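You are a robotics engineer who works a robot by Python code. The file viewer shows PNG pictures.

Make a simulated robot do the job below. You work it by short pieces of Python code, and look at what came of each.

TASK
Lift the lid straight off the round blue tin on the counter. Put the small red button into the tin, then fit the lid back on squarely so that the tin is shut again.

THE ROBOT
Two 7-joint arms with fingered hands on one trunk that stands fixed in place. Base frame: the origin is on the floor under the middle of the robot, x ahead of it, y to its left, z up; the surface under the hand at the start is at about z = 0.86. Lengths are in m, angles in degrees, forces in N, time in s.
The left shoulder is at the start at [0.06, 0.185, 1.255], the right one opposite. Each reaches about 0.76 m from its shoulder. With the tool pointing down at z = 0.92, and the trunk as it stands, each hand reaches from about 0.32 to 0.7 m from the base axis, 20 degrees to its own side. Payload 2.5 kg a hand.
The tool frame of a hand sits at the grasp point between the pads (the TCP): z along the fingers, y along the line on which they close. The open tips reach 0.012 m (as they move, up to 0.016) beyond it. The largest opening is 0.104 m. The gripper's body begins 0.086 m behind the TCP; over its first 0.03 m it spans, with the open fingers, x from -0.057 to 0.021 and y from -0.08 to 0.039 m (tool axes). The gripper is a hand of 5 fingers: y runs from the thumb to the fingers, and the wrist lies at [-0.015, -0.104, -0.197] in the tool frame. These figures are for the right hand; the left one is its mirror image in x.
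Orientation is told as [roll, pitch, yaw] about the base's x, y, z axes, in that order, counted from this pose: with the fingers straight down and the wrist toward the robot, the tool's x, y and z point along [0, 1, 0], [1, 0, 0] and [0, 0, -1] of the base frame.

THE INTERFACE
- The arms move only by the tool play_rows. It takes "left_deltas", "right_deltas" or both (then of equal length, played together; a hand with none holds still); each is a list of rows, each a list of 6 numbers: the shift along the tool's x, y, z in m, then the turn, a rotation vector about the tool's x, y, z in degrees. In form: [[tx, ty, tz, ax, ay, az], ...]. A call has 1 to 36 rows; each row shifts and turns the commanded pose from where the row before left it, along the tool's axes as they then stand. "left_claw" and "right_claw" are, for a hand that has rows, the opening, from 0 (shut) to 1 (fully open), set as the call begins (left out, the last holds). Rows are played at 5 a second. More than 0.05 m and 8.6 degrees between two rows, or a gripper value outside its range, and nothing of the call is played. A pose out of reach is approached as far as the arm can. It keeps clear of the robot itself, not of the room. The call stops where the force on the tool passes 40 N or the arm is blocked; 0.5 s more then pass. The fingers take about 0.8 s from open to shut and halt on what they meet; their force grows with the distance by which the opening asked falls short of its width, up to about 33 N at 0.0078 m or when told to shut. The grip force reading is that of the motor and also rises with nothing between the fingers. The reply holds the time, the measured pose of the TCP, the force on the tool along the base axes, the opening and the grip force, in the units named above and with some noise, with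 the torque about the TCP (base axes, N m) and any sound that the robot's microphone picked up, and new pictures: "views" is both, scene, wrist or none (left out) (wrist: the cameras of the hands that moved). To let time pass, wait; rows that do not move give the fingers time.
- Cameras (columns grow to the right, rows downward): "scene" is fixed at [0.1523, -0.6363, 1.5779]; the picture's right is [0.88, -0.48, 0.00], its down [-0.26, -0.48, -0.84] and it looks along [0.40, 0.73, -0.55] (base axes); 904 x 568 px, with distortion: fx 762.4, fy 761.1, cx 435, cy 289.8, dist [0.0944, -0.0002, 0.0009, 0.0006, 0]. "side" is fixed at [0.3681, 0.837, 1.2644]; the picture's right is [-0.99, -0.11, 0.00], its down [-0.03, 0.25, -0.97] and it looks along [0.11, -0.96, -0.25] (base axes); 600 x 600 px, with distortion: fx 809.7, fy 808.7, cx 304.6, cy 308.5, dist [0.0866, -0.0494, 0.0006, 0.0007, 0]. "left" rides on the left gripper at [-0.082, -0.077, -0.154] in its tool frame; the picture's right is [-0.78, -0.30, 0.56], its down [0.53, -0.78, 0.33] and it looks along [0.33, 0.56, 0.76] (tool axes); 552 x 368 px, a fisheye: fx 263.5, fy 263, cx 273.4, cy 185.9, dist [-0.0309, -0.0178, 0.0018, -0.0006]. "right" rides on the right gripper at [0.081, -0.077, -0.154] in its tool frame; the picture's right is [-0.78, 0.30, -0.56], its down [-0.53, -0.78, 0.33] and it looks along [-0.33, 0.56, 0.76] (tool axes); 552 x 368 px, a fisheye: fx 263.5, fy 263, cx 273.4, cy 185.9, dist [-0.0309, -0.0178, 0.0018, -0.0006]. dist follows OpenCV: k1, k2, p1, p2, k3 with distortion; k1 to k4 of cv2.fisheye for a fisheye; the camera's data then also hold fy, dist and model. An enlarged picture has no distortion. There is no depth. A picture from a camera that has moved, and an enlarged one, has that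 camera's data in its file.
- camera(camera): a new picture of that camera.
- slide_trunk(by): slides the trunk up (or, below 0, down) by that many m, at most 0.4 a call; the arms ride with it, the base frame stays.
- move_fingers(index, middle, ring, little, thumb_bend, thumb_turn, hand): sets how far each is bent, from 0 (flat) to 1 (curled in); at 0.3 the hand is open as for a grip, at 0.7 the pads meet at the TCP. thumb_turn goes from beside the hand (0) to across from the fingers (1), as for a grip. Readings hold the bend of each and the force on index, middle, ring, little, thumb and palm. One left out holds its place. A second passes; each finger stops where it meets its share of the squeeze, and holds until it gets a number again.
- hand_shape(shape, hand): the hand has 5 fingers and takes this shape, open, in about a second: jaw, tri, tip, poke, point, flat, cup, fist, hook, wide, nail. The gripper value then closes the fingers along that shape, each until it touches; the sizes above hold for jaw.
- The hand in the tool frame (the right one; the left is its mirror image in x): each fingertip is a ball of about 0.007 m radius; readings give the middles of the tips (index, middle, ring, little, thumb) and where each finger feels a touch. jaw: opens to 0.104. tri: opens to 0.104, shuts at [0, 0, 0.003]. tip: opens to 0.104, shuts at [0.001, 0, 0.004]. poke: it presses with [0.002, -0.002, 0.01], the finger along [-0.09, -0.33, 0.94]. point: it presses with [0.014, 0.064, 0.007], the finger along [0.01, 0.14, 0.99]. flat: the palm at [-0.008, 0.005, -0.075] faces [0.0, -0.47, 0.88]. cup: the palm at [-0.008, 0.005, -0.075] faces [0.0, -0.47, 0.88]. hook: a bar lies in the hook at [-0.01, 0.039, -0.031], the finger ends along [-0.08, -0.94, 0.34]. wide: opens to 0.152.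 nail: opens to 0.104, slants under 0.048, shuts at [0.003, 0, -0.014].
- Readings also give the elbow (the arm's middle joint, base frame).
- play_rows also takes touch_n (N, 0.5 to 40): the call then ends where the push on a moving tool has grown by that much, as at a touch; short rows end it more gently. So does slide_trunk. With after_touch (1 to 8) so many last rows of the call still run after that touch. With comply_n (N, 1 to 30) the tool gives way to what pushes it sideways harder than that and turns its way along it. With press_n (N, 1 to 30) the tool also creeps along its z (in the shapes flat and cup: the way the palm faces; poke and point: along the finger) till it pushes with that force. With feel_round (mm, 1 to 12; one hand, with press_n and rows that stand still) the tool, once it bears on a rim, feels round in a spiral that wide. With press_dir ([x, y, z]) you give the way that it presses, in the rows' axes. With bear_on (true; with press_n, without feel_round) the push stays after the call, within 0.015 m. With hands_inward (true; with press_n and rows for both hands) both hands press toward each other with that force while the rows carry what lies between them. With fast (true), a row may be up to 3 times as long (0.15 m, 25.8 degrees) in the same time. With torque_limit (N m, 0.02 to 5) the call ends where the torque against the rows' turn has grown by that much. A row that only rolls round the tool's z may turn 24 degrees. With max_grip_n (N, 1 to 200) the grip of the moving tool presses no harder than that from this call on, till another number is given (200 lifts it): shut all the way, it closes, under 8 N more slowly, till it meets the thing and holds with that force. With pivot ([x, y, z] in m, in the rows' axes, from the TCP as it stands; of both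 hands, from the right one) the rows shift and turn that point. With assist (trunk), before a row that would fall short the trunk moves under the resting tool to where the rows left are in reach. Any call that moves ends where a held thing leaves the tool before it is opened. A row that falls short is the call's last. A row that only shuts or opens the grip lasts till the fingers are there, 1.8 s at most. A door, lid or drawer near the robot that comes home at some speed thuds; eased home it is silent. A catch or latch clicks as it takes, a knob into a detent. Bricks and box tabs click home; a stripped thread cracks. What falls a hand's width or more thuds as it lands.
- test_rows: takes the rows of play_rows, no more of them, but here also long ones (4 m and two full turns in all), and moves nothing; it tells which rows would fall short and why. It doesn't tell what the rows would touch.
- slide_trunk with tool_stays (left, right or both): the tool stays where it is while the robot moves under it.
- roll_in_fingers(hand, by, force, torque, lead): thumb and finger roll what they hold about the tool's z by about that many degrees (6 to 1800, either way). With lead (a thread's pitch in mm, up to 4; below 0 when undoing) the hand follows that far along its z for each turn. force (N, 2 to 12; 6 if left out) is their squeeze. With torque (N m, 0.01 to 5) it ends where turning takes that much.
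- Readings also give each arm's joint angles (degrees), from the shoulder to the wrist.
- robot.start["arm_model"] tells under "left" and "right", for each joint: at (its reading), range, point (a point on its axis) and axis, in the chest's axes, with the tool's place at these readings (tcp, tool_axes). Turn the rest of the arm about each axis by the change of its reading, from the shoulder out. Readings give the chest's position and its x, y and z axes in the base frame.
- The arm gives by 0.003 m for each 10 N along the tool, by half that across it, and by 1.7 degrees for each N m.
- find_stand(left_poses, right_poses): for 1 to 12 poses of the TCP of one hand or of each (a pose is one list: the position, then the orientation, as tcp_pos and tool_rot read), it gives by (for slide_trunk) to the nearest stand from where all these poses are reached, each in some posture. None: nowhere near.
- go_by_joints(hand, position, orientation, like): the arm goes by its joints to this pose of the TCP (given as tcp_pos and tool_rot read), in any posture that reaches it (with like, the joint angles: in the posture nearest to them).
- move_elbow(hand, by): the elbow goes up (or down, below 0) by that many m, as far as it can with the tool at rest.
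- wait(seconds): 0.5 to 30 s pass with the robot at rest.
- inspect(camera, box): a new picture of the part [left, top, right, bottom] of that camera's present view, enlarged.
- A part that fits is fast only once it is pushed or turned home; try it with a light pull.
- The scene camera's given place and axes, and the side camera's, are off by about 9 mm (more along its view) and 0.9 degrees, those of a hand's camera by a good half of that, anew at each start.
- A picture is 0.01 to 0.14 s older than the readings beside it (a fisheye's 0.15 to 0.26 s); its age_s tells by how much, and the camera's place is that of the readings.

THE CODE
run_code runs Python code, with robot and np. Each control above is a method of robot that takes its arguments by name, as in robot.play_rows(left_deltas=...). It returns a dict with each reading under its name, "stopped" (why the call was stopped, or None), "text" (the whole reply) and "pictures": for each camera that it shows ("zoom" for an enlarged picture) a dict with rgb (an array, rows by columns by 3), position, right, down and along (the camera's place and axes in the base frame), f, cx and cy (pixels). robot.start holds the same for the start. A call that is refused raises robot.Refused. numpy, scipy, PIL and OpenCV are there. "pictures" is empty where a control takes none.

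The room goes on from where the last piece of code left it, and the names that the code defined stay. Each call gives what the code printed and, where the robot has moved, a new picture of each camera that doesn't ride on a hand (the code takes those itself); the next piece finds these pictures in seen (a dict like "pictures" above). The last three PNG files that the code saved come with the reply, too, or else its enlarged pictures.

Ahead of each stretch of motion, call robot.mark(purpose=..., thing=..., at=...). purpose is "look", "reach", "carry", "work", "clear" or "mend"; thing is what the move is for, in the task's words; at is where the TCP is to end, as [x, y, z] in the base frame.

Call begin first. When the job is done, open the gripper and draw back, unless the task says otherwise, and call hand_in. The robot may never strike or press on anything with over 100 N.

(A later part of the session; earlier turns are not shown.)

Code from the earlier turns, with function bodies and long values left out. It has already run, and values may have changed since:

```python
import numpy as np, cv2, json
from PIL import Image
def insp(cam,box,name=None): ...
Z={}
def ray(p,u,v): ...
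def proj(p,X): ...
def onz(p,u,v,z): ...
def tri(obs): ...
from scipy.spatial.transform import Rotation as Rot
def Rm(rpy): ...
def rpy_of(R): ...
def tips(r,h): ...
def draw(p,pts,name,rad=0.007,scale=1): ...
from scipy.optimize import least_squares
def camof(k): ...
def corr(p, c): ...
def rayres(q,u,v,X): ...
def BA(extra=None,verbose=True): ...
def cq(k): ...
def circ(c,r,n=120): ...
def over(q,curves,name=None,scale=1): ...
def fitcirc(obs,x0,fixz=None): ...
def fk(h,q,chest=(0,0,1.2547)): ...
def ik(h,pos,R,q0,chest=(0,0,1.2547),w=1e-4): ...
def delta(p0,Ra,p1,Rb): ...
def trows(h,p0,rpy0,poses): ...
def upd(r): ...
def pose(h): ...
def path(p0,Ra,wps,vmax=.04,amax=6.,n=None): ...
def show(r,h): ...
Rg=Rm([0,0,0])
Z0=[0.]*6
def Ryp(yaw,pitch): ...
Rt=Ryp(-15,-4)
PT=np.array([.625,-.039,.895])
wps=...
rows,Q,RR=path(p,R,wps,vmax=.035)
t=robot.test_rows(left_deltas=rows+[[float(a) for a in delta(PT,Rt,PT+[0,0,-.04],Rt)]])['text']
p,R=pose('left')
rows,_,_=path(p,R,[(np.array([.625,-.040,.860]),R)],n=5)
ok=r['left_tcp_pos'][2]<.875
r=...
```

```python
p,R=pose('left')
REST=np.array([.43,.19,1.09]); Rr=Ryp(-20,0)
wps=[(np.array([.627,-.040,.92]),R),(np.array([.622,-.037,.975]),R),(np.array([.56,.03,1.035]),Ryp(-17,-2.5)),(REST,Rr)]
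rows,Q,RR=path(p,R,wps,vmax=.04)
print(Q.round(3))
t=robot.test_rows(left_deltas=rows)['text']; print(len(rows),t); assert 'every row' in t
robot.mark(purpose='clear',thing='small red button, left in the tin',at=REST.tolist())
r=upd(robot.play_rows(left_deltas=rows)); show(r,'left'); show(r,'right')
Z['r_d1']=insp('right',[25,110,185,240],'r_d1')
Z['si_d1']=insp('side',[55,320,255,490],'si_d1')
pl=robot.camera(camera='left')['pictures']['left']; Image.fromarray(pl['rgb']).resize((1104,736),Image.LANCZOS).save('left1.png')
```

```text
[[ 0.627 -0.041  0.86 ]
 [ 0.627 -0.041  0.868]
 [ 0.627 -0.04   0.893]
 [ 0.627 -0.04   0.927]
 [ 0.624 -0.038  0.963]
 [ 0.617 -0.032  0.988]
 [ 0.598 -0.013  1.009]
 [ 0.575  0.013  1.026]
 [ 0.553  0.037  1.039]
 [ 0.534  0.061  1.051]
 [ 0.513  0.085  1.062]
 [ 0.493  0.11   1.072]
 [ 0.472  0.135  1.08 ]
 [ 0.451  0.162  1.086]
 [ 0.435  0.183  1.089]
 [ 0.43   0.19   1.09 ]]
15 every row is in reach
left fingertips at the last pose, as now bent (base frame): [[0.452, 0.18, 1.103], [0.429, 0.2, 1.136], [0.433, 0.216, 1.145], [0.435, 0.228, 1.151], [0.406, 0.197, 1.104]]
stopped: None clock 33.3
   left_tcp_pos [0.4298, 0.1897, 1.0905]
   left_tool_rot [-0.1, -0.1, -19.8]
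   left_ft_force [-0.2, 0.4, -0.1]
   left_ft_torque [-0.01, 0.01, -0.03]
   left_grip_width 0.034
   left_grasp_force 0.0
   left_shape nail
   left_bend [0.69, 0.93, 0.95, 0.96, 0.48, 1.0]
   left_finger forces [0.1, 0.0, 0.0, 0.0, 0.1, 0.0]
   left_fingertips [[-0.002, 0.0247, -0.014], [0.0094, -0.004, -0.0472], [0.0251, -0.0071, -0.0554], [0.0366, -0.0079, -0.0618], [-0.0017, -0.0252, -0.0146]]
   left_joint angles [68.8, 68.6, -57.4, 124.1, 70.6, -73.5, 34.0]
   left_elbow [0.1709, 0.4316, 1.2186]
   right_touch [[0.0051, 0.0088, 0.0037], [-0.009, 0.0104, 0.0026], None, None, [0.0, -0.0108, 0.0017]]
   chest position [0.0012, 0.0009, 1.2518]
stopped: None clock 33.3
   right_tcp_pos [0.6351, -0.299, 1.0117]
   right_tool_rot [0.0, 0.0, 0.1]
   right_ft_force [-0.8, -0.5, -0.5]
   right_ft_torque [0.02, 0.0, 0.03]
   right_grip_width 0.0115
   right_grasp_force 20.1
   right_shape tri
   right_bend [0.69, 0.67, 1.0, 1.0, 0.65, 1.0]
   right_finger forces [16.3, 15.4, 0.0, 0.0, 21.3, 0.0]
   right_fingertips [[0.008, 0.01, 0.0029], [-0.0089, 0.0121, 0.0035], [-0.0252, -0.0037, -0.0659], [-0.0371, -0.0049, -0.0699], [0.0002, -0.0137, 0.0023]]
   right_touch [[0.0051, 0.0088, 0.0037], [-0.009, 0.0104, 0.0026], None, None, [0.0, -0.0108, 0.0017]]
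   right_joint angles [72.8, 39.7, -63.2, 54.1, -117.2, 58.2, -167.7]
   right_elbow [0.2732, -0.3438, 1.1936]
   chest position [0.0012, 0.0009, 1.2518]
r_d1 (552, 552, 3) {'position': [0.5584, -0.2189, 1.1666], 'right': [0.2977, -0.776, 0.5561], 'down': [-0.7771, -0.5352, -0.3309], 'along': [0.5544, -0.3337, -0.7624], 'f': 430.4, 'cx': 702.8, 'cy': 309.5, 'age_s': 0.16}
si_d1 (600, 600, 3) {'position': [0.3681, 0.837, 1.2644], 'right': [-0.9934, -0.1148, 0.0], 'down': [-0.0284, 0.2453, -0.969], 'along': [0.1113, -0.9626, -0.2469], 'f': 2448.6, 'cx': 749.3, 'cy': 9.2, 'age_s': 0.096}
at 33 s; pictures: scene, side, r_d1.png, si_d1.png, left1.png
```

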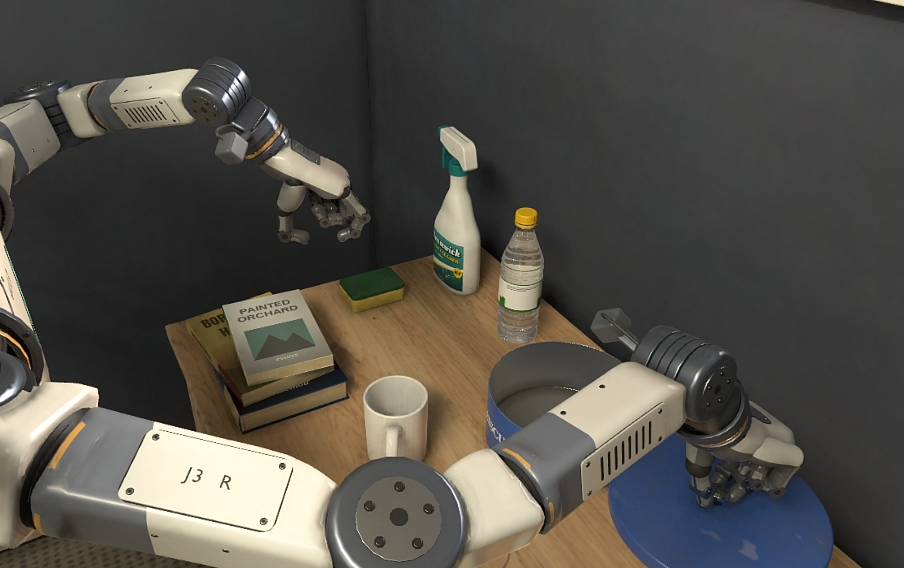

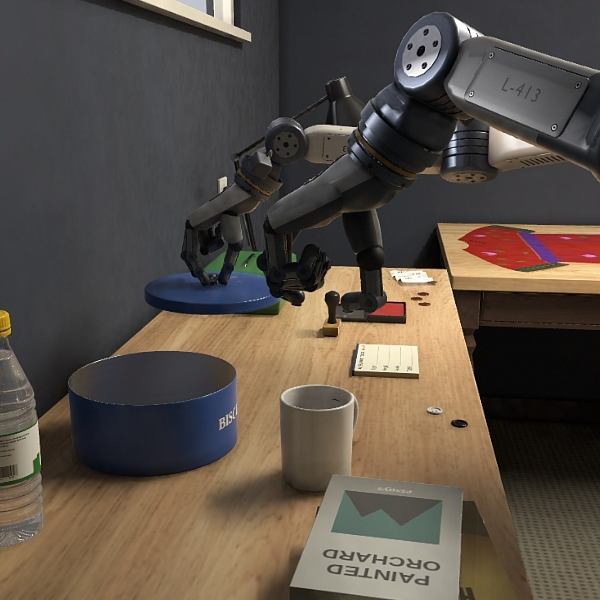

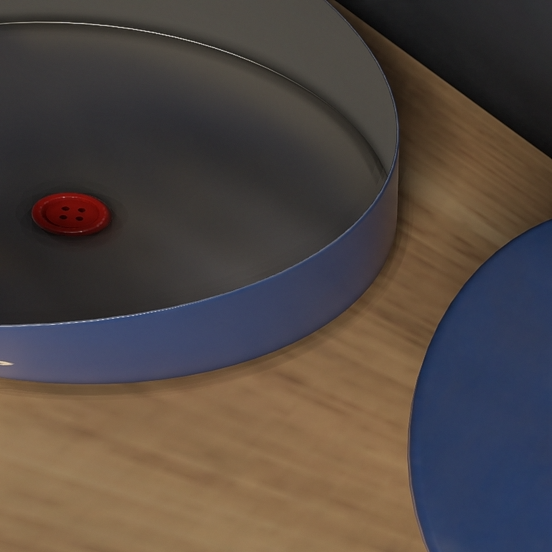

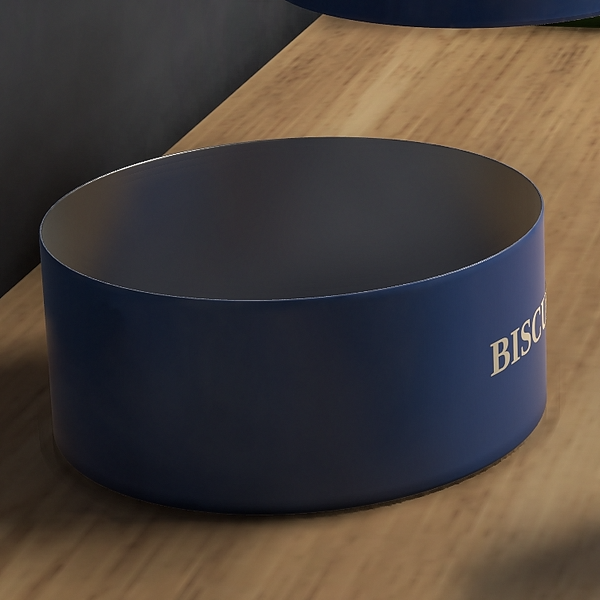

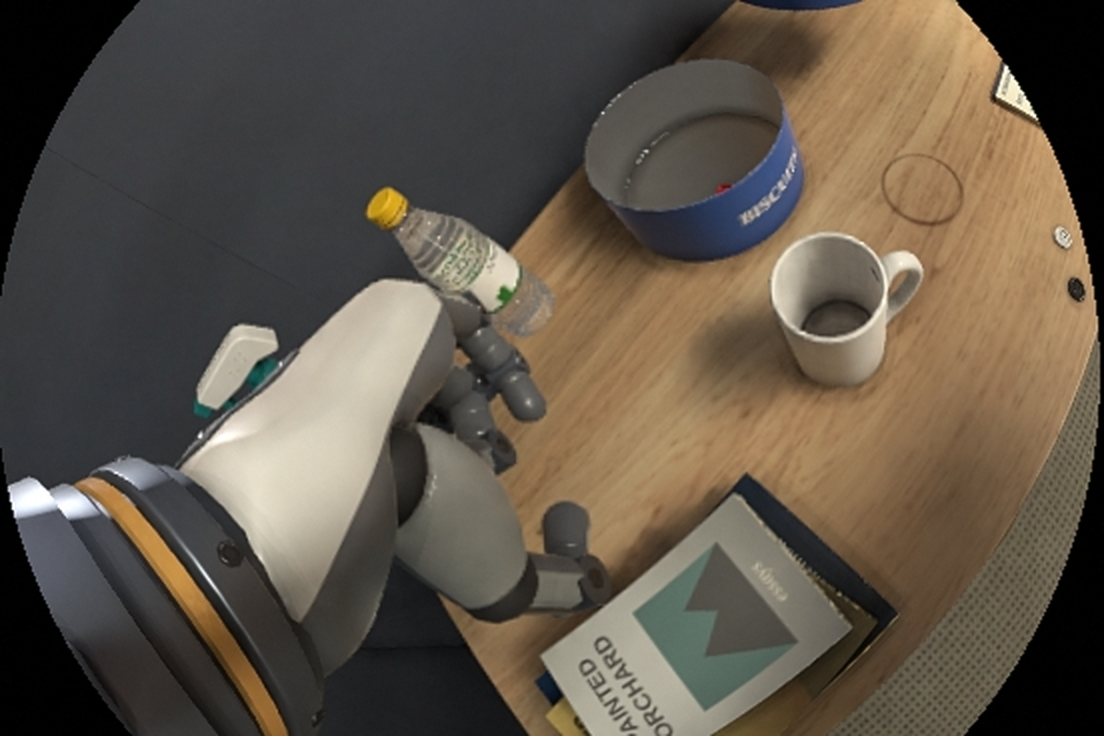

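```python
Z['r_noww']=insp('right',[110,60,440,368]); Z['r_now']=insp('right',[200,140,350,290])
im=np.hstack([Z['r_refw']['rgb'],Z['r_hovw']['rgb'],Z['r_noww']['rgb']]); Image.fromarray(im).save('a.png')
im=np.hstack([Z['r_ref']['rgb'],Z['r_hov']['rgb'],Z['r_now']['rgb']]); Image.fromarray(im).save('b.png')
Z['si_park']=insp('side',[135,215,295,335],'si_park')
```

```text
None (552, 552, 3) {'position': [0.5584, -0.2189, 1.1666], 'right': [0.2977, -0.776, 0.5561], 'down': [-0.7771, -0.5352, -0.3309], 'along': [0.5544, -0.3337, -0.7624], 'f': 277.6, 'cx': 271.4, 'cy': 211.4, 'age_s': 0.16}
None (552, 552, 3) {'position': [0.5584, -0.2189, 1.1666], 'right': [0.2977, -0.776, 0.5561], 'down': [-0.7771, -0.5352, -0.3309], 'along': [0.5544, -0.3337, -0.7624], 'f': 882.5, 'cx': 269.3, 'cy': 164.0, 'age_s': 0.16}
si_park (600, 600, 3) {'position': [0.3681, 0.837, 1.2644], 'right': [-0.9934, -0.1148, 0.0], 'down': [-0.0284, 0.2453, -0.969], 'along': [0.1113, -0.9626, -0.2469], 'f': 3047.0, 'cx': 636.1, 'cy': 426.0, 'age_s': 0.096}
at 33 s; pictures: a.png, b.png, si_park.png
```

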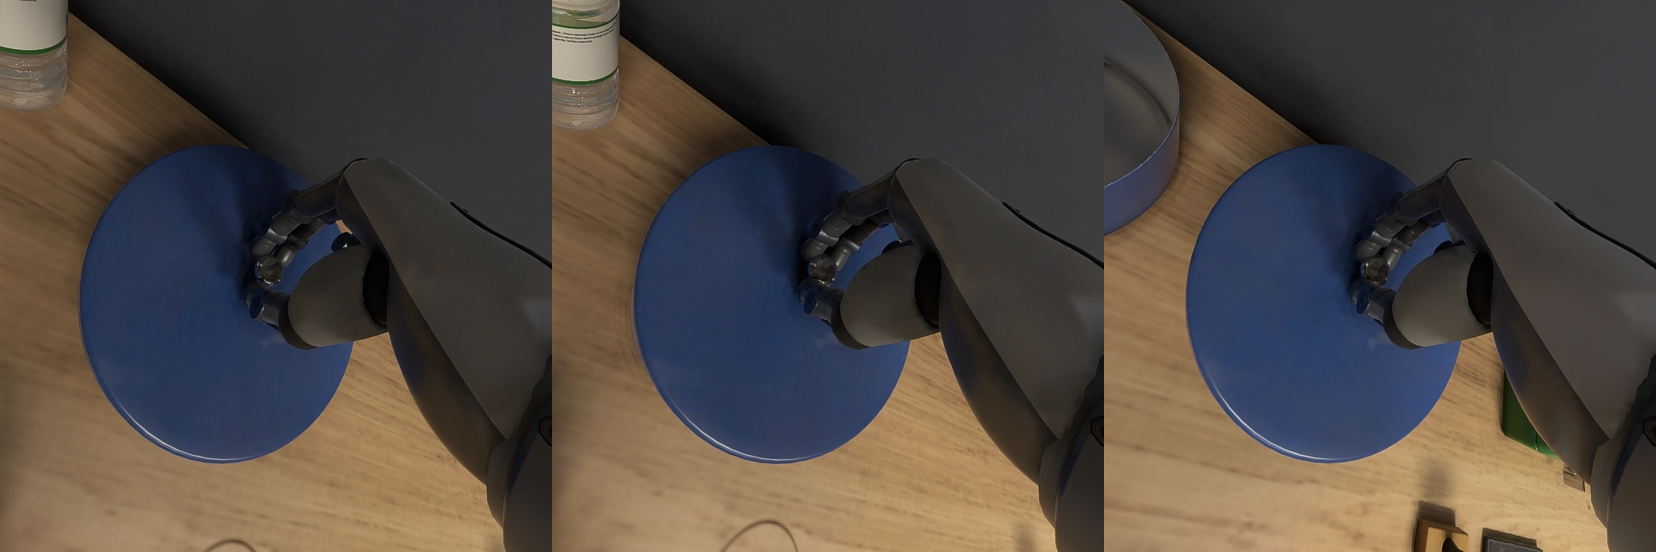

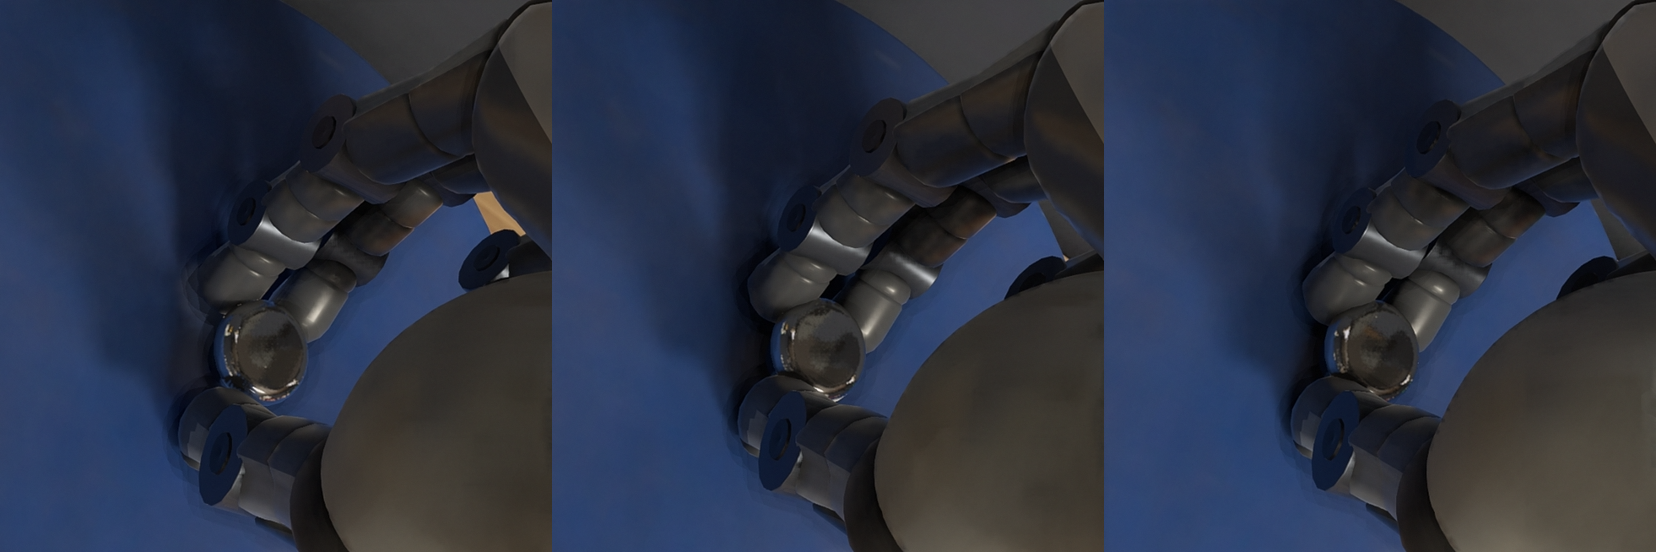

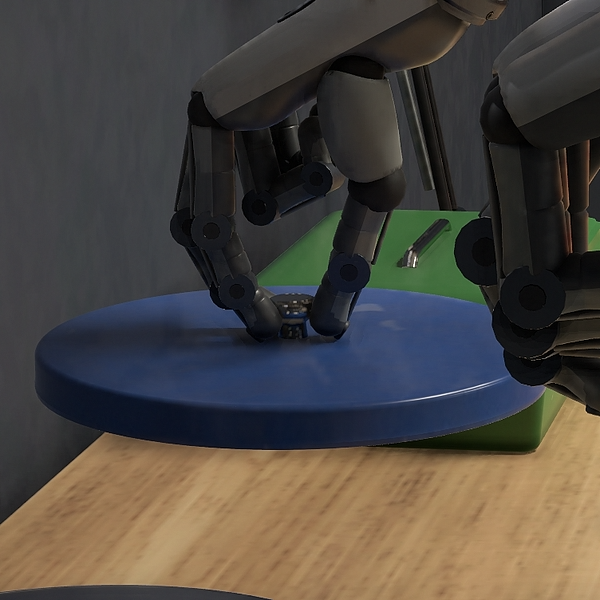

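```python
p,R=pose('right')
H2=np.array([.6507,-.0487,.9865])
rows,Q,RR=path(p,R,[(np.array([.648,-.10,1.008]),Rg),(H2,Rg)],vmax=.035)
print(Q.round(3))
t=robot.test_rows(right_deltas=rows)['text']; assert 'every row' in t
robot.mark(purpose='carry',thing='lid of the round blue tin',at=[.6507,-.049,.962])
r=upd(robot.play_rows(right_deltas=rows+[Z0])); show(r,'right')
Z['si_h2']=insp('side',[55,320,255,490],'si_h2')
Z['sc_h2']=insp('scene',[470,320,670,510],'sc_h2')
Z['l_h2']=insp('left',[280,5,415,140],'l_h2')
```

```text
[[ 0.635 -0.299  1.012]
 [ 0.636 -0.291  1.012]
 [ 0.637 -0.266  1.012]
 [ 0.64  -0.233  1.011]
 [ 0.642 -0.201  1.011]
 [ 0.644 -0.169  1.01 ]
 [ 0.646 -0.138  1.009]
 [ 0.648 -0.108  1.008]
 [ 0.649 -0.078  1.002]
 [ 0.65  -0.056  0.99 ]
 [ 0.651 -0.049  0.986]]
stopped: None clock 35.7
   right_tcp_pos [0.6515, -0.0479, 0.9855]
   right_tool_rot [0.0, 0.1, 0.1]
   right_ft_force [-0.2, -0.1, -1.8]
   right_ft_torque [0.05, 0.01, 0.01]
   right_grip_width 0.0115
   right_grasp_force 19.5
   right_shape tri
   right_bend [0.69, 0.67, 1.0, 1.0, 0.65, 1.0]
   right_finger forces [16.0, 15.1, 0.1, 0.0, 20.7, 0.1]
   right_fingertips [[0.008, 0.01, 0.0029], [-0.0089, 0.0121, 0.0035], [-0.0252, -0.0037, -0.0659], [-0.0371, -0.0049, -0.0699], [0.0002, -0.0137, 0.0023]]
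   right_touch [[0.0046, 0.0089, 0.0041], [-0.0084, 0.0092, 0.0031], None, None, [-0.0001, -0.0111, 0.0015]]
   right_joint angles [76.0, 6.6, -73.8, 43.3, -133.4, 60.0, -138.8]
   right_elbow [0.3245, -0.1971, 1.1901]
   chest position [0.0011, 0.001, 1.2518]
si_h2 (600, 600, 3) {'position': [0.3681, 0.837, 1.2644], 'right': [-0.9934, -0.1148, 0.0], 'down': [-0.0284, 0.2453, -0.969], 'along': [0.1113, -0.9626, -0.2469], 'f': 2448.6, 'cx': 749.3, 'cy': 9.2, 'age_s': 0.125}
sc_h2 (571, 904, 3) {'position': [0.1523, -0.6363, 1.5779], 'right': [0.8767, -0.4811, 0.0], 'down': [-0.2633, -0.4798, -0.837], 'along': [0.4027, 0.7337, -0.5473], 'f': 2305.2, 'cx': 47.5, 'cy': -90.6, 'age_s': 0.097}
l_h2 (552, 552, 3) {'position': [0.3297, 0.1411, 1.2434], 'right': [-0.5419, -0.6322, -0.5537], 'down': [-0.5503, 0.7649, -0.3347], 'along': [0.6352, 0.1234, -0.7624], 'f': 665.9, 'cx': 5.8, 'cy': 669.5, 'age_s': 0.205}
at 36 s; pictures: scene, side, si_h2.png, sc_h2.png, l_h2.png
```

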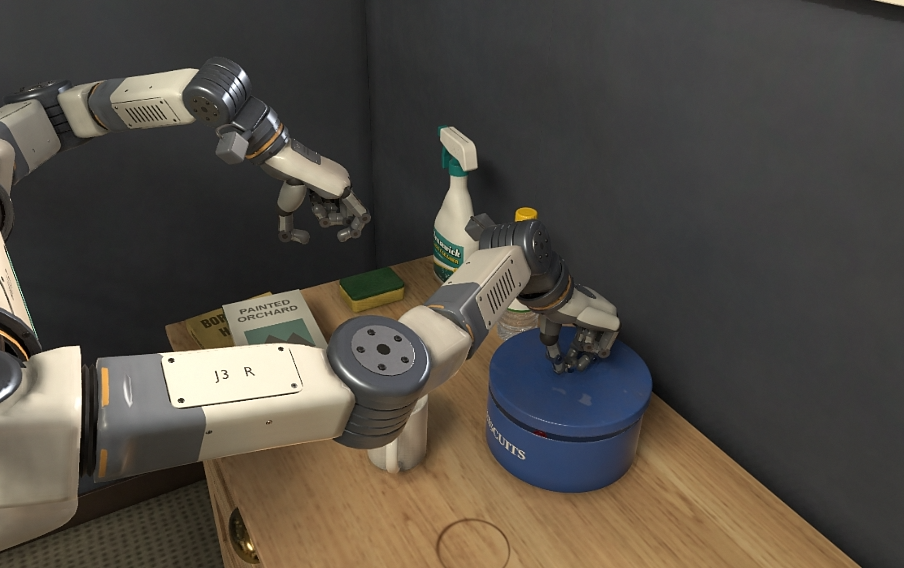

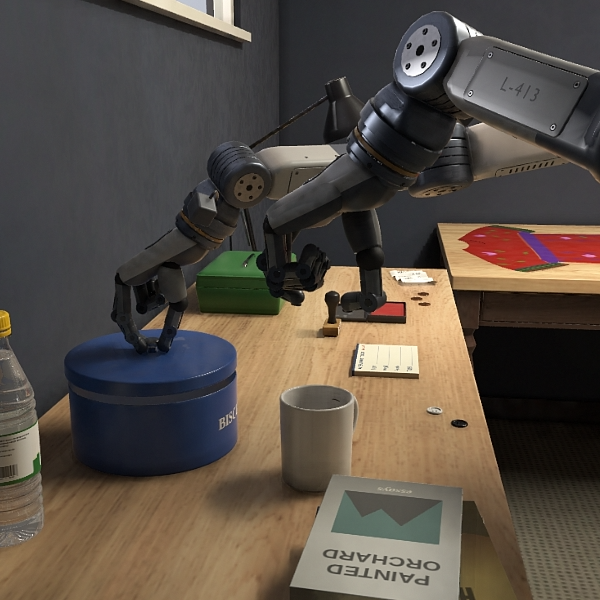

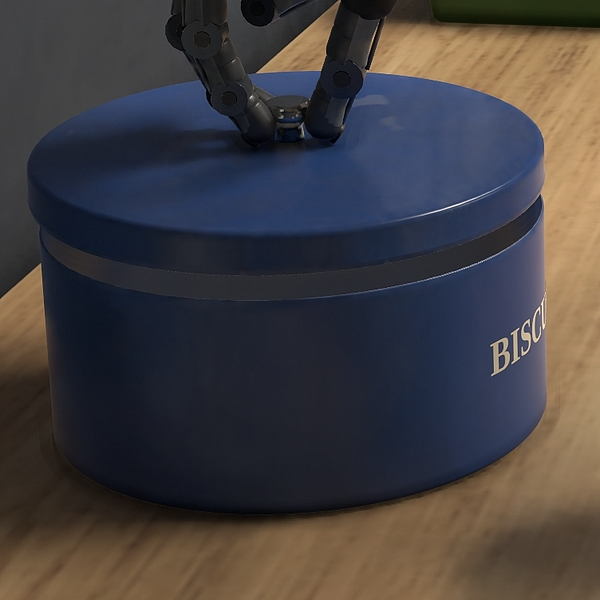

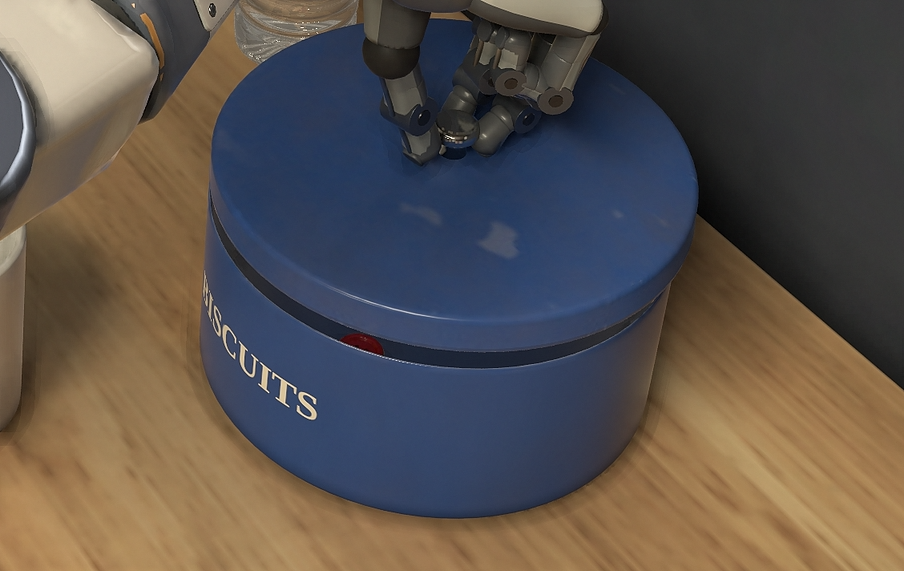

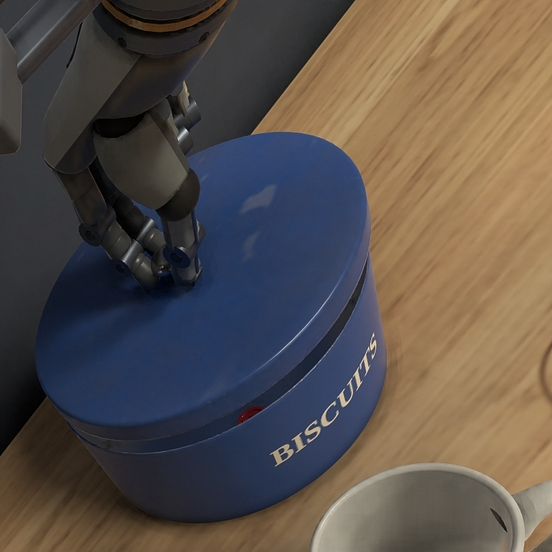

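```python
from scipy.ndimage import map_coordinates, gaussian_filter
def frame(x):
    return np.array(x[:3]), Rot.from_rotvec([x[3],x[4],0]).as_matrix()
def curvepts(q,x,Rl,h,kind,n=90):
    c,A=frame(x); v=A.T@(q['position']-c); a0=np.arctan2(v[1],v[0]); lim=np.arccos(Rl/np.hypot(v[0],v[1]))
    if kind=='near': a=a0+np.linspace(-lim*.93,lim*.93,n); L=np.stack([Rl*np.cos(a),Rl*np.sin(a),0*a],1)
    if kind=='far': a=a0+np.linspace(lim*1.15,2*np.pi-lim*1.15,n); L=np.stack([(Rl-.001)*np.cos(a),(Rl-.001)*np.sin(a),0*a+h],1)
    if kind=='farrim': a=a0+np.linspace(lim*1.1,2*np.pi-lim*1.1,n); L=np.stack([Rl*np.cos(a),Rl*np.sin(a),0*a],1)
    if kind in('sl','sr'):
        a=a0+(lim if kind=='sr' else -lim); z=np.linspace(.002,h-.004,10); L=np.stack([Rl*np.cos(a)+0*z,Rl*np.sin(a)+0*z,z],1)
    return c+L@A.T
def edges(q,P,w):
    img=q.setdefault('_g',gaussian_filter(q['rgb'].astype(float)**.7,(0.8,0.8,0)))
    uv=proj(q,P); t=np.gradient(uv,axis=0); t/=np.linalg.norm(t,axis=1)[:,None]; nrm=np.stack([-t[:,1],t[:,0]],1)
    s=np.arange(-w,w+.01,.25); out=[];st=[]
    for a,b,tt in zip(uv,nrm,t):
        pr=0
        for o in(-2,-1,0,1,2):
            pts=a+o*tt+s[:,None]*b
            pr=pr+np.stack([map_coordinates(img[...,c],[pts[:,1],pts[:,0]],order=1,mode='nearest') for c in range(3)],1)/5
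        g=np.linalg.norm(np.gradient(pr,axis=0),axis=1)*4; i=g.argmax()
        out.append(a+s[i]*b); st.append(g[i] if 0<i<len(s)-1 else 0)
    return np.array(out),nrm,np.array(st)
def fitlid(qs,x0,Rl,h,kinds=('near','far','sl','sr'),free=(),ws=(6,4,2.5,2.5),name=None):
    x=np.r_[x0,Rl,h]
    for w in ws:
        D=[]
        for q in qs:
            for k in kinds:
                e,nr,st=edges(q,curvepts(q,x,x[5],x[6],k),w); D.append((q,k,e,nr,st>.35))
        xp=x.copy()
        def f(x):
            r=[(((proj(q,curvepts(q,x,x[5],x[6],k))-e)*nr).sum(1))[m]*(2 if k in('sl','sr') else 1) for q,k,e,nr,m in D]
            r.append([(x[5]-Rl)*(1e2 if 'R' in free else 1e6),(x[6]-h)*(1e2 if 'h' in free else 1e6)])
            if 'level' in free: r.append(x[3:5]*1e6)
            return np.concatenate(r)
        s=least_squares(f,x,loss='cauchy',f_scale=.6,x_scale=[.001]*3+[.01]*2+[.001]*2); x=s.x
    print('centre mm',(x[:3]*1000).round(2),'tilt deg',np.degrees(x[3:5]).round(2),'R,h',(x[5:]*1000).round(2),'med',np.median(np.abs(s.fun)).round(2))
    if name:
        ims=[np.array(over(q,[curvepts(q,x,x[5],x[6],k,40) for k in kinds])) for q in qs]
        H=max(i.shape[0] for i in ims); Image.fromarray(np.hstack([np.pad(i,((0,H-i.shape[0]),(0,0),(0,0))) for i in ims])).save(name+'.png')
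    return x
xr=fitlid([cq('si_tin'),cq('sc_tin')],[.6515,-.0487,.931,0,0],.0995,.015,free=('R','h'),name='a')
xh=fitlid([cq('si_h2'),cq('sc_h2')],xr[:5]+[.001,0,.023,0,0],xr[5],xr[6],name='b')
x1=fitlid([cq('si_l1'),cq('sc_l1')],xr[:5]+[.001,0,.028,0,0],xr[5],xr[6])
xt=fitlid([cq('si_h2'),cq('sc_h2')],[xr[0],xr[1],.944,0,0],.0978,.015,kinds=('near',),free=('R','level'),name='c')
```

```text
centre mm [651.28 -49.2  929.5 ] tilt deg [0.09 0.2 ] R,h [99.71 16.6 ] med 0.26
centre mm [652.98 -51.05 954.69] tilt deg [-0.71 -0.37] R,h [99.71 16.6 ] med 0.29
centre mm [652.47 -51.19 959.4 ] tilt deg [-1.54  0.23] R,h [99.71 16.6 ] med 0.27
centre mm [651.54 -49.   943.63] tilt deg [-0.  0.] R,h [97.32 15.  ] med 0.27
at 36 s; pictures: a.png, b.png, c.png
```

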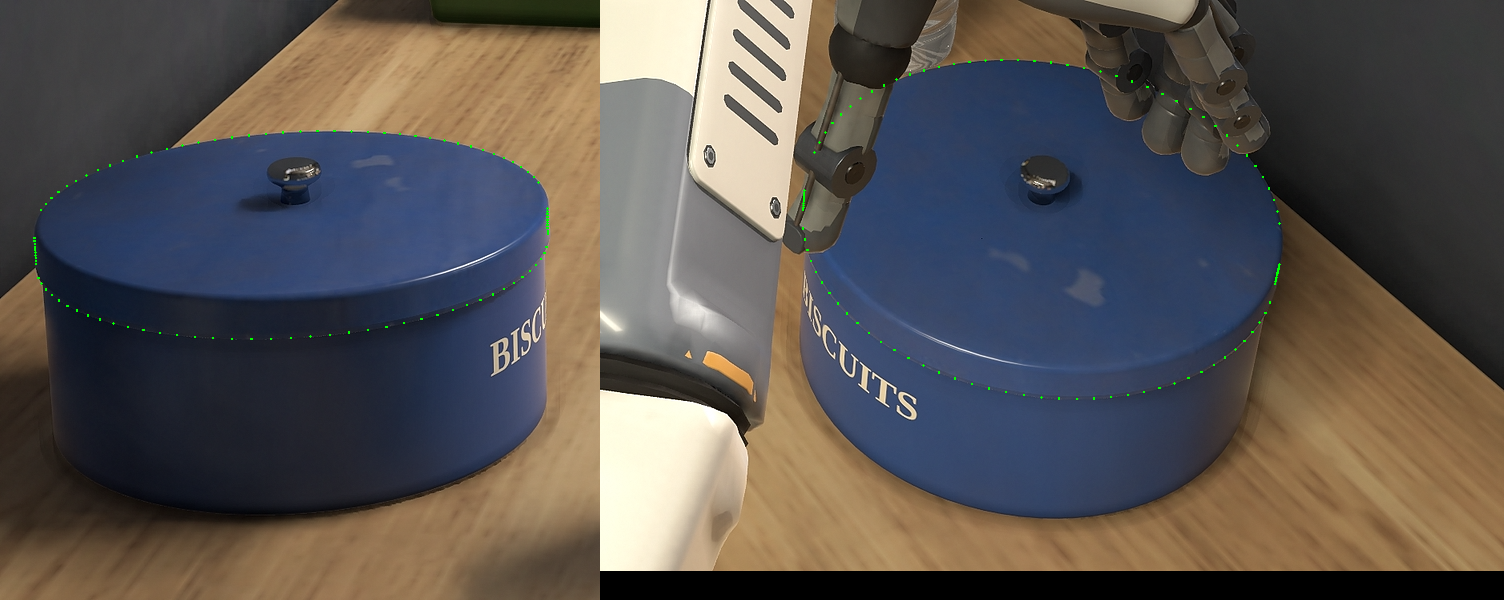

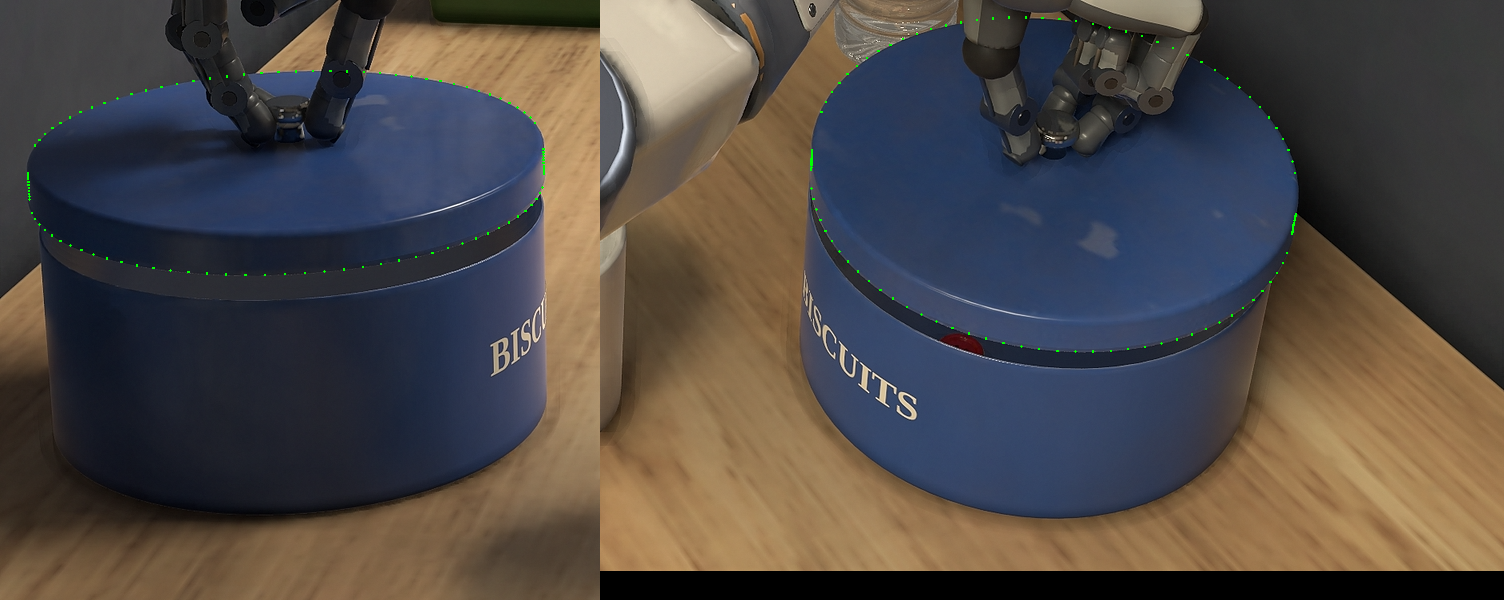

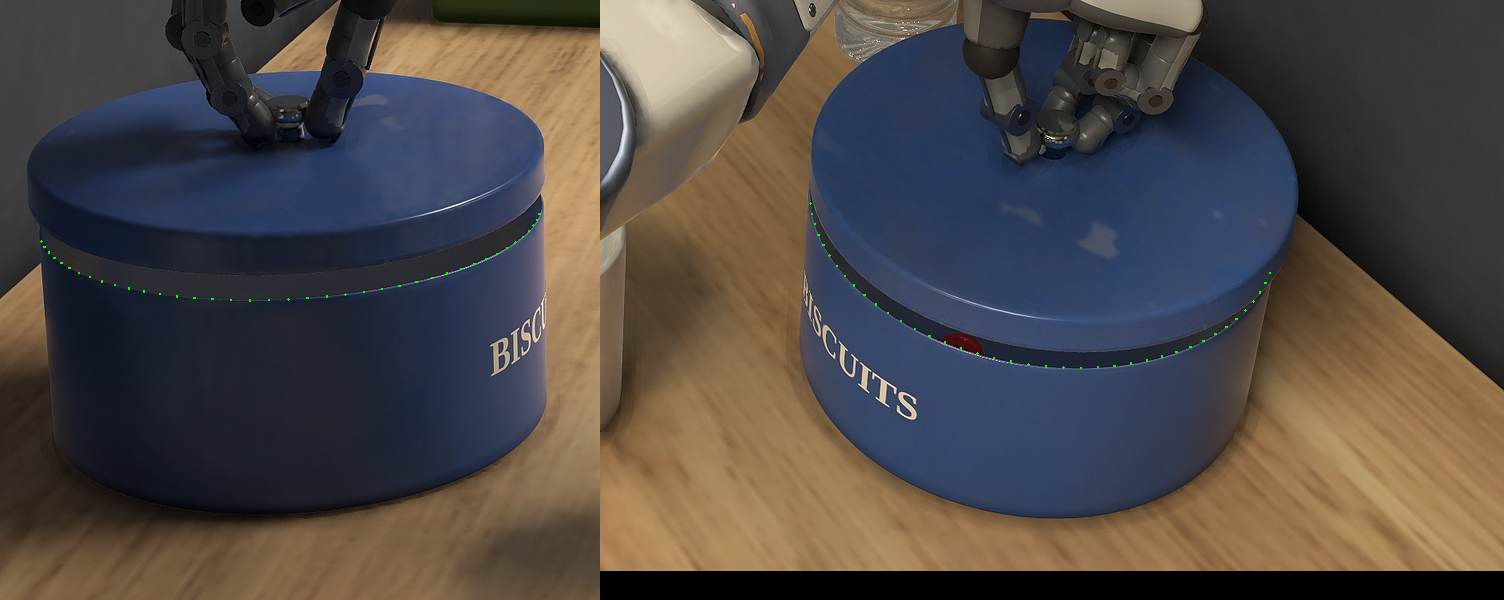

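```python
Z['si_k2']=insp('side',[122,313,182,373],'si_k2'); Z['sc_k2']=insp('scene',[524,335,620,395],'sc_k2')
Z['r_h2w']=insp('right',[110,60,440,368])
def fitsil(q,x0,Rl,h):
    x=np.array(x0)
    def pts(x):
        c,A=frame(x); a=np.radians(np.linspace(-5,235,120)); return c+np.stack([(Rl-.0005)*np.cos(a),(Rl-.0005)*np.sin(a),0*a+h-.001],1)@A.T
    for w in(6,4,3,3):
        e,nr,st=edges(q,pts(x),w); m=st>.35
        s=least_squares(lambda x:(((proj(q,pts(x))-e)*nr).sum(1))[m],x,loss='cauchy',f_scale=.5,x_scale=[.001]*3+[.01]*2); x=s.x
    print((x[:3]*1000).round(2),np.degrees(x[3:]).round(2),np.median(np.abs(s.fun)).round(2)); return x,pts(x)
xa,pa=fitsil(cq('r_refw'),xr[:5],xr[5],xr[6]); xb,pb=fitsil(cq('r_h2w'),xh[:5],xr[5],xr[6])
print('diff',(xb-xa)[:3]*1000,np.degrees(xb-xa)[3:])
print('cam diff',(Z['r_h2w']['position']-Z['r_refw']['position'])*1000,Z['r_h2w']['along']-Z['r_refw']['along'])
Image.fromarray(np.hstack([np.array(over(cq('r_refw'),[pa[::3]])),np.array(over(cq('r_h2w'),[pb[::3]]))])).save('a.png')
```

```text
si_k2 (600, 600, 3) {'position': [0.3681, 0.837, 1.2644], 'right': [-0.9934, -0.1148, 0.0], 'down': [-0.0284, 0.2453, -0.969], 'along': [0.1113, -0.9626, -0.2469], 'f': 8108.7, 'cx': 1823.6, 'cy': -45.0, 'age_s': 0.125}
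sc_k2 (571, 904, 3) {'position': [0.1523, -0.6363, 1.5779], 'right': [0.8767, -0.4811, 0.0], 'down': [-0.2633, -0.4798, -0.837], 'along': [0.4027, 0.7337, -0.5473], 'f': 7241.9, 'cx': -842.5, 'cy': -427.1, 'age_s': 0.097}
None (552, 552, 3) {'position': [0.5745, 0.0324, 1.1396], 'right': [0.2979, -0.7751, 0.5572], 'down': [-0.7765, -0.5362, -0.3308], 'along': [0.5552, -0.3341, -0.7617], 'f': 277.6, 'cx': 271.4, 'cy': 211.4, 'age_s': 0.188}
[648.41 -50.33 929.64] [-0.19 -0.35] 0.13
[651.04 -50.5  955.37] [-1.11 -1.12] 0.22
diff [ 2.6336 -0.169  25.7327] [-0.9206 -0.7686]
cam diff [ 1.6  1.2 24.4] [ 0.0015 -0.0002  0.0012]
at 36 s; pictures: si_k2.png, sc_k2.png, a.png
```

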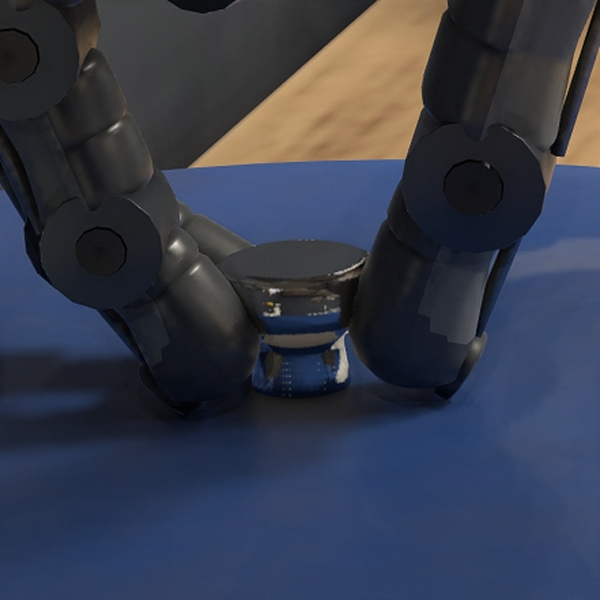

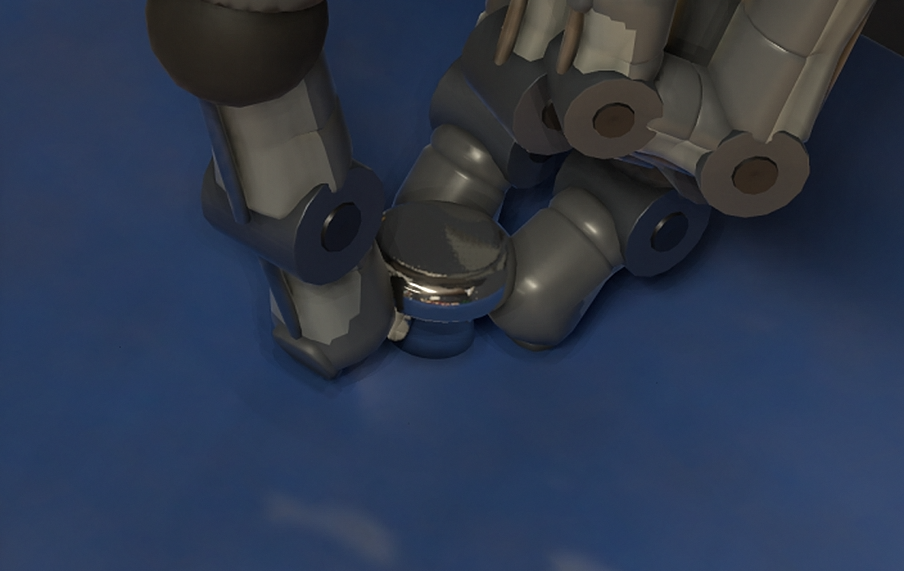

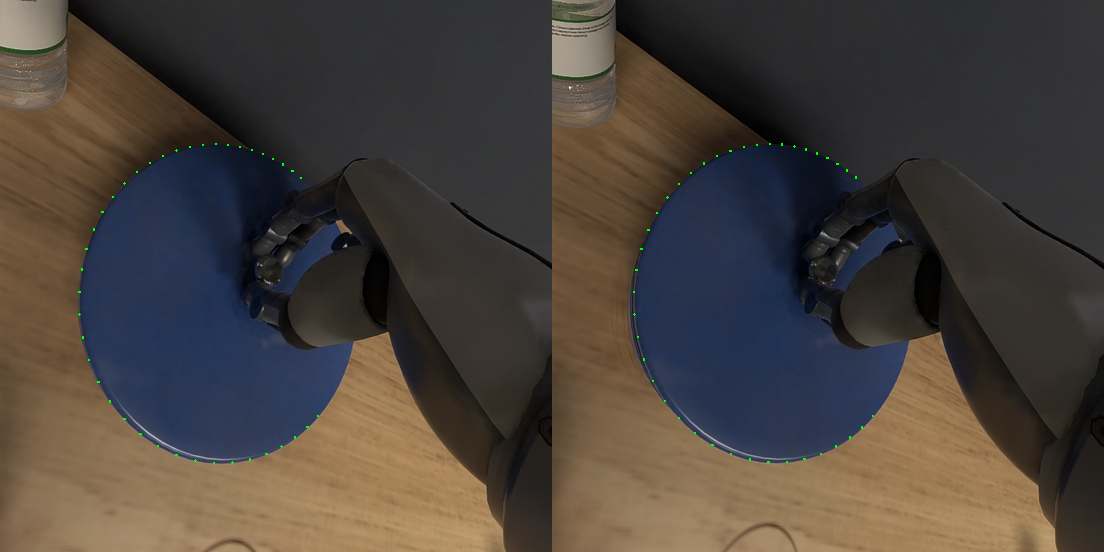

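```python
a,_=tri([(cq('si_knob'),300,366),(cq('sc_knob'),433,330)]); b,res=tri([(cq('si_k2'),301,382.5),(cq('sc_k2'),432.5,328.5)])
print((b-a)*1000,res)
# tight zooms on the lid's edges against the tin's wall
for k,box in(('si_eL',[58,355,108,425]),('si_eR',[200,335,250,405])):
    Z[k]=insp('side',box)
Image.fromarray(np.hstack([Z['si_eL']['rgb'],Z['si_eR']['rgb']])).save('a.png')
```

```text
[ 1.9043 -1.5256 24.9228] [array([0.1, 0. , 0.1]), array([-0.1, -0. , -0.1])]
None (600, 600, 3) {'position': [0.3681, 0.837, 1.2644], 'right': [-0.9934, -0.1148, 0.0], 'down': [-0.0284, 0.2453, -0.969], 'along': [0.1113, -0.9626, -0.2469], 'f': 6970.7, 'cx': 2195.0, 'cy': -397.3, 'age_s': 0.125}
None (600, 600, 3) {'position': [0.3681, 0.837, 1.2644], 'right': [-0.9934, -0.1148, 0.0], 'down': [-0.0284, 0.2453, -0.969], 'along': [0.1113, -0.9626, -0.2469], 'f': 6946.3, 'cx': 982.1, 'cy': -227.3, 'age_s': 0.125}
at 36 s; pictures: a.png
```

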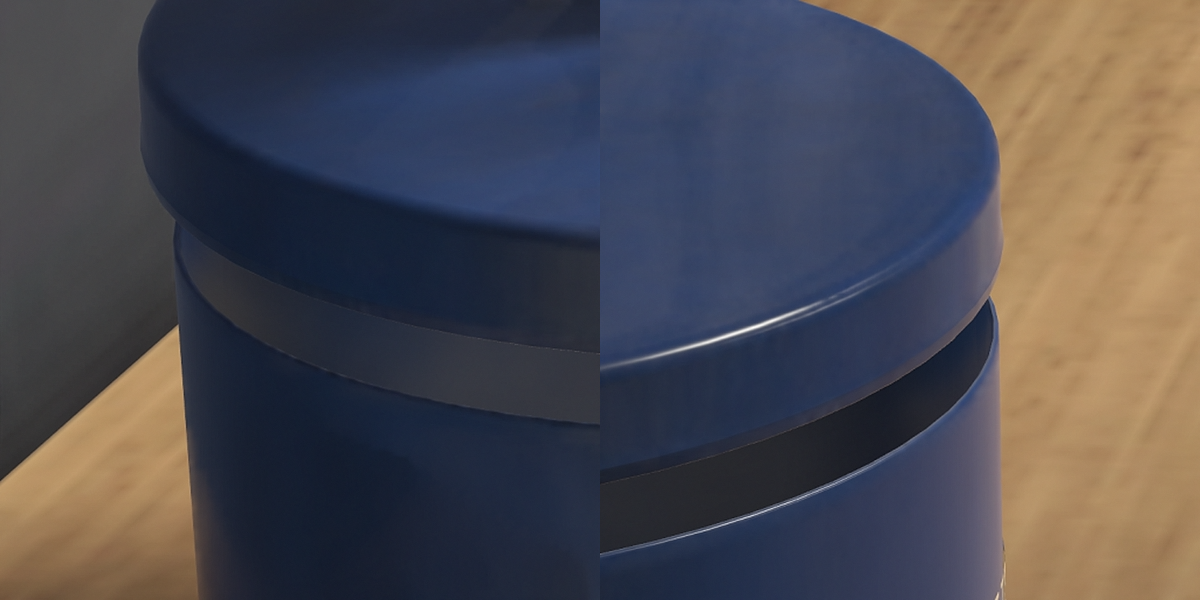

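```python
p,R=pose('right')
w=Rot.from_rotvec(np.radians([.83,.62,0])).as_matrix()
c=xh[:3]; c2=np.array([xr[0]+.0001,xr[1]+.0001,.9468])
p2=c2+w@(p-c)
rows,_,_=path(p,R,[(p2,w@R)],n=3)
r=upd(robot.play_rows(right_deltas=rows+[Z0])); show(r,'right'); print(p2)
Z['si_h3']=insp('side',[55,320,255,490]); Z['sc_h3']=insp('scene',[470,320,670,510])
x3=fitlid([cq('si_h3'),cq('sc_h3')],np.r_[c2,xr[3:5]],xr[5],xr[6],ws=(4,3,2.5,2.5),name='a')
print('offset',(x3-xr)[:3]*1000,np.degrees(x3-xr)[3:5])
```

```text
stopped: None clock 36.7
   right_tcp_pos [0.6499, -0.0475, 0.9777]
   right_tool_rot [0.7, 0.2, -0.4]
   right_ft_force [1.0, 0.1, -0.7]
   right_ft_torque [-0.01, 0.0, -0.01]
   right_grip_width 0.0115
   right_grasp_force 20.2
   right_shape tri
   right_bend [0.69, 0.67, 1.0, 1.0, 0.65, 1.0]
   right_finger forces [16.1, 15.2, 0.0, 0.0, 20.7, 0.1]
   right_fingertips [[0.008, 0.01, 0.0029], [-0.0089, 0.0121, 0.0035], [-0.0252, -0.0037, -0.0659], [-0.0371, -0.0049, -0.0699], [0.0002, -0.0137, 0.0023]]
   right_touch [[0.005, 0.0092, 0.0045], [-0.01, 0.0099, 0.0025], None, None, [0.0003, -0.0109, 0.0019]]
   right_joint angles [75.2, 6.6, -73.8, 43.2, -133.6, 59.3, -137.9]
   right_elbow [0.3238, -0.1988, 1.1888]
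   chest position [0.0011, 0.001, 1.2518]
[ 0.6502 -0.0464  0.9777]
None (600, 600, 3) {'position': [0.3681, 0.837, 1.2644], 'right': [-0.9934, -0.1148, 0.0], 'down': [-0.0284, 0.2453, -0.969], 'along': [0.1113, -0.9626, -0.2469], 'f': 2448.6, 'cx': 749.3, 'cy': 9.2, 'age_s': 0.096}
None (571, 904, 3) {'position': [0.1523, -0.6363, 1.5779], 'right': [0.8767, -0.4811, 0.0], 'down': [-0.2633, -0.4798, -0.837], 'along': [0.4027, 0.7337, -0.5473], 'f': 2305.2, 'cx': 47.5, 'cy': -90.6, 'age_s': 0.102}
centre mm [651.47 -49.19 947.22] tilt deg [ 0.06 -0.3 ] R,h [99.71 16.6 ] med 0.48
offset [ 0.1933  0.0081 17.7226] [-0.0231 -0.5023]
at 37 s; pictures: scene, side, a.png
```

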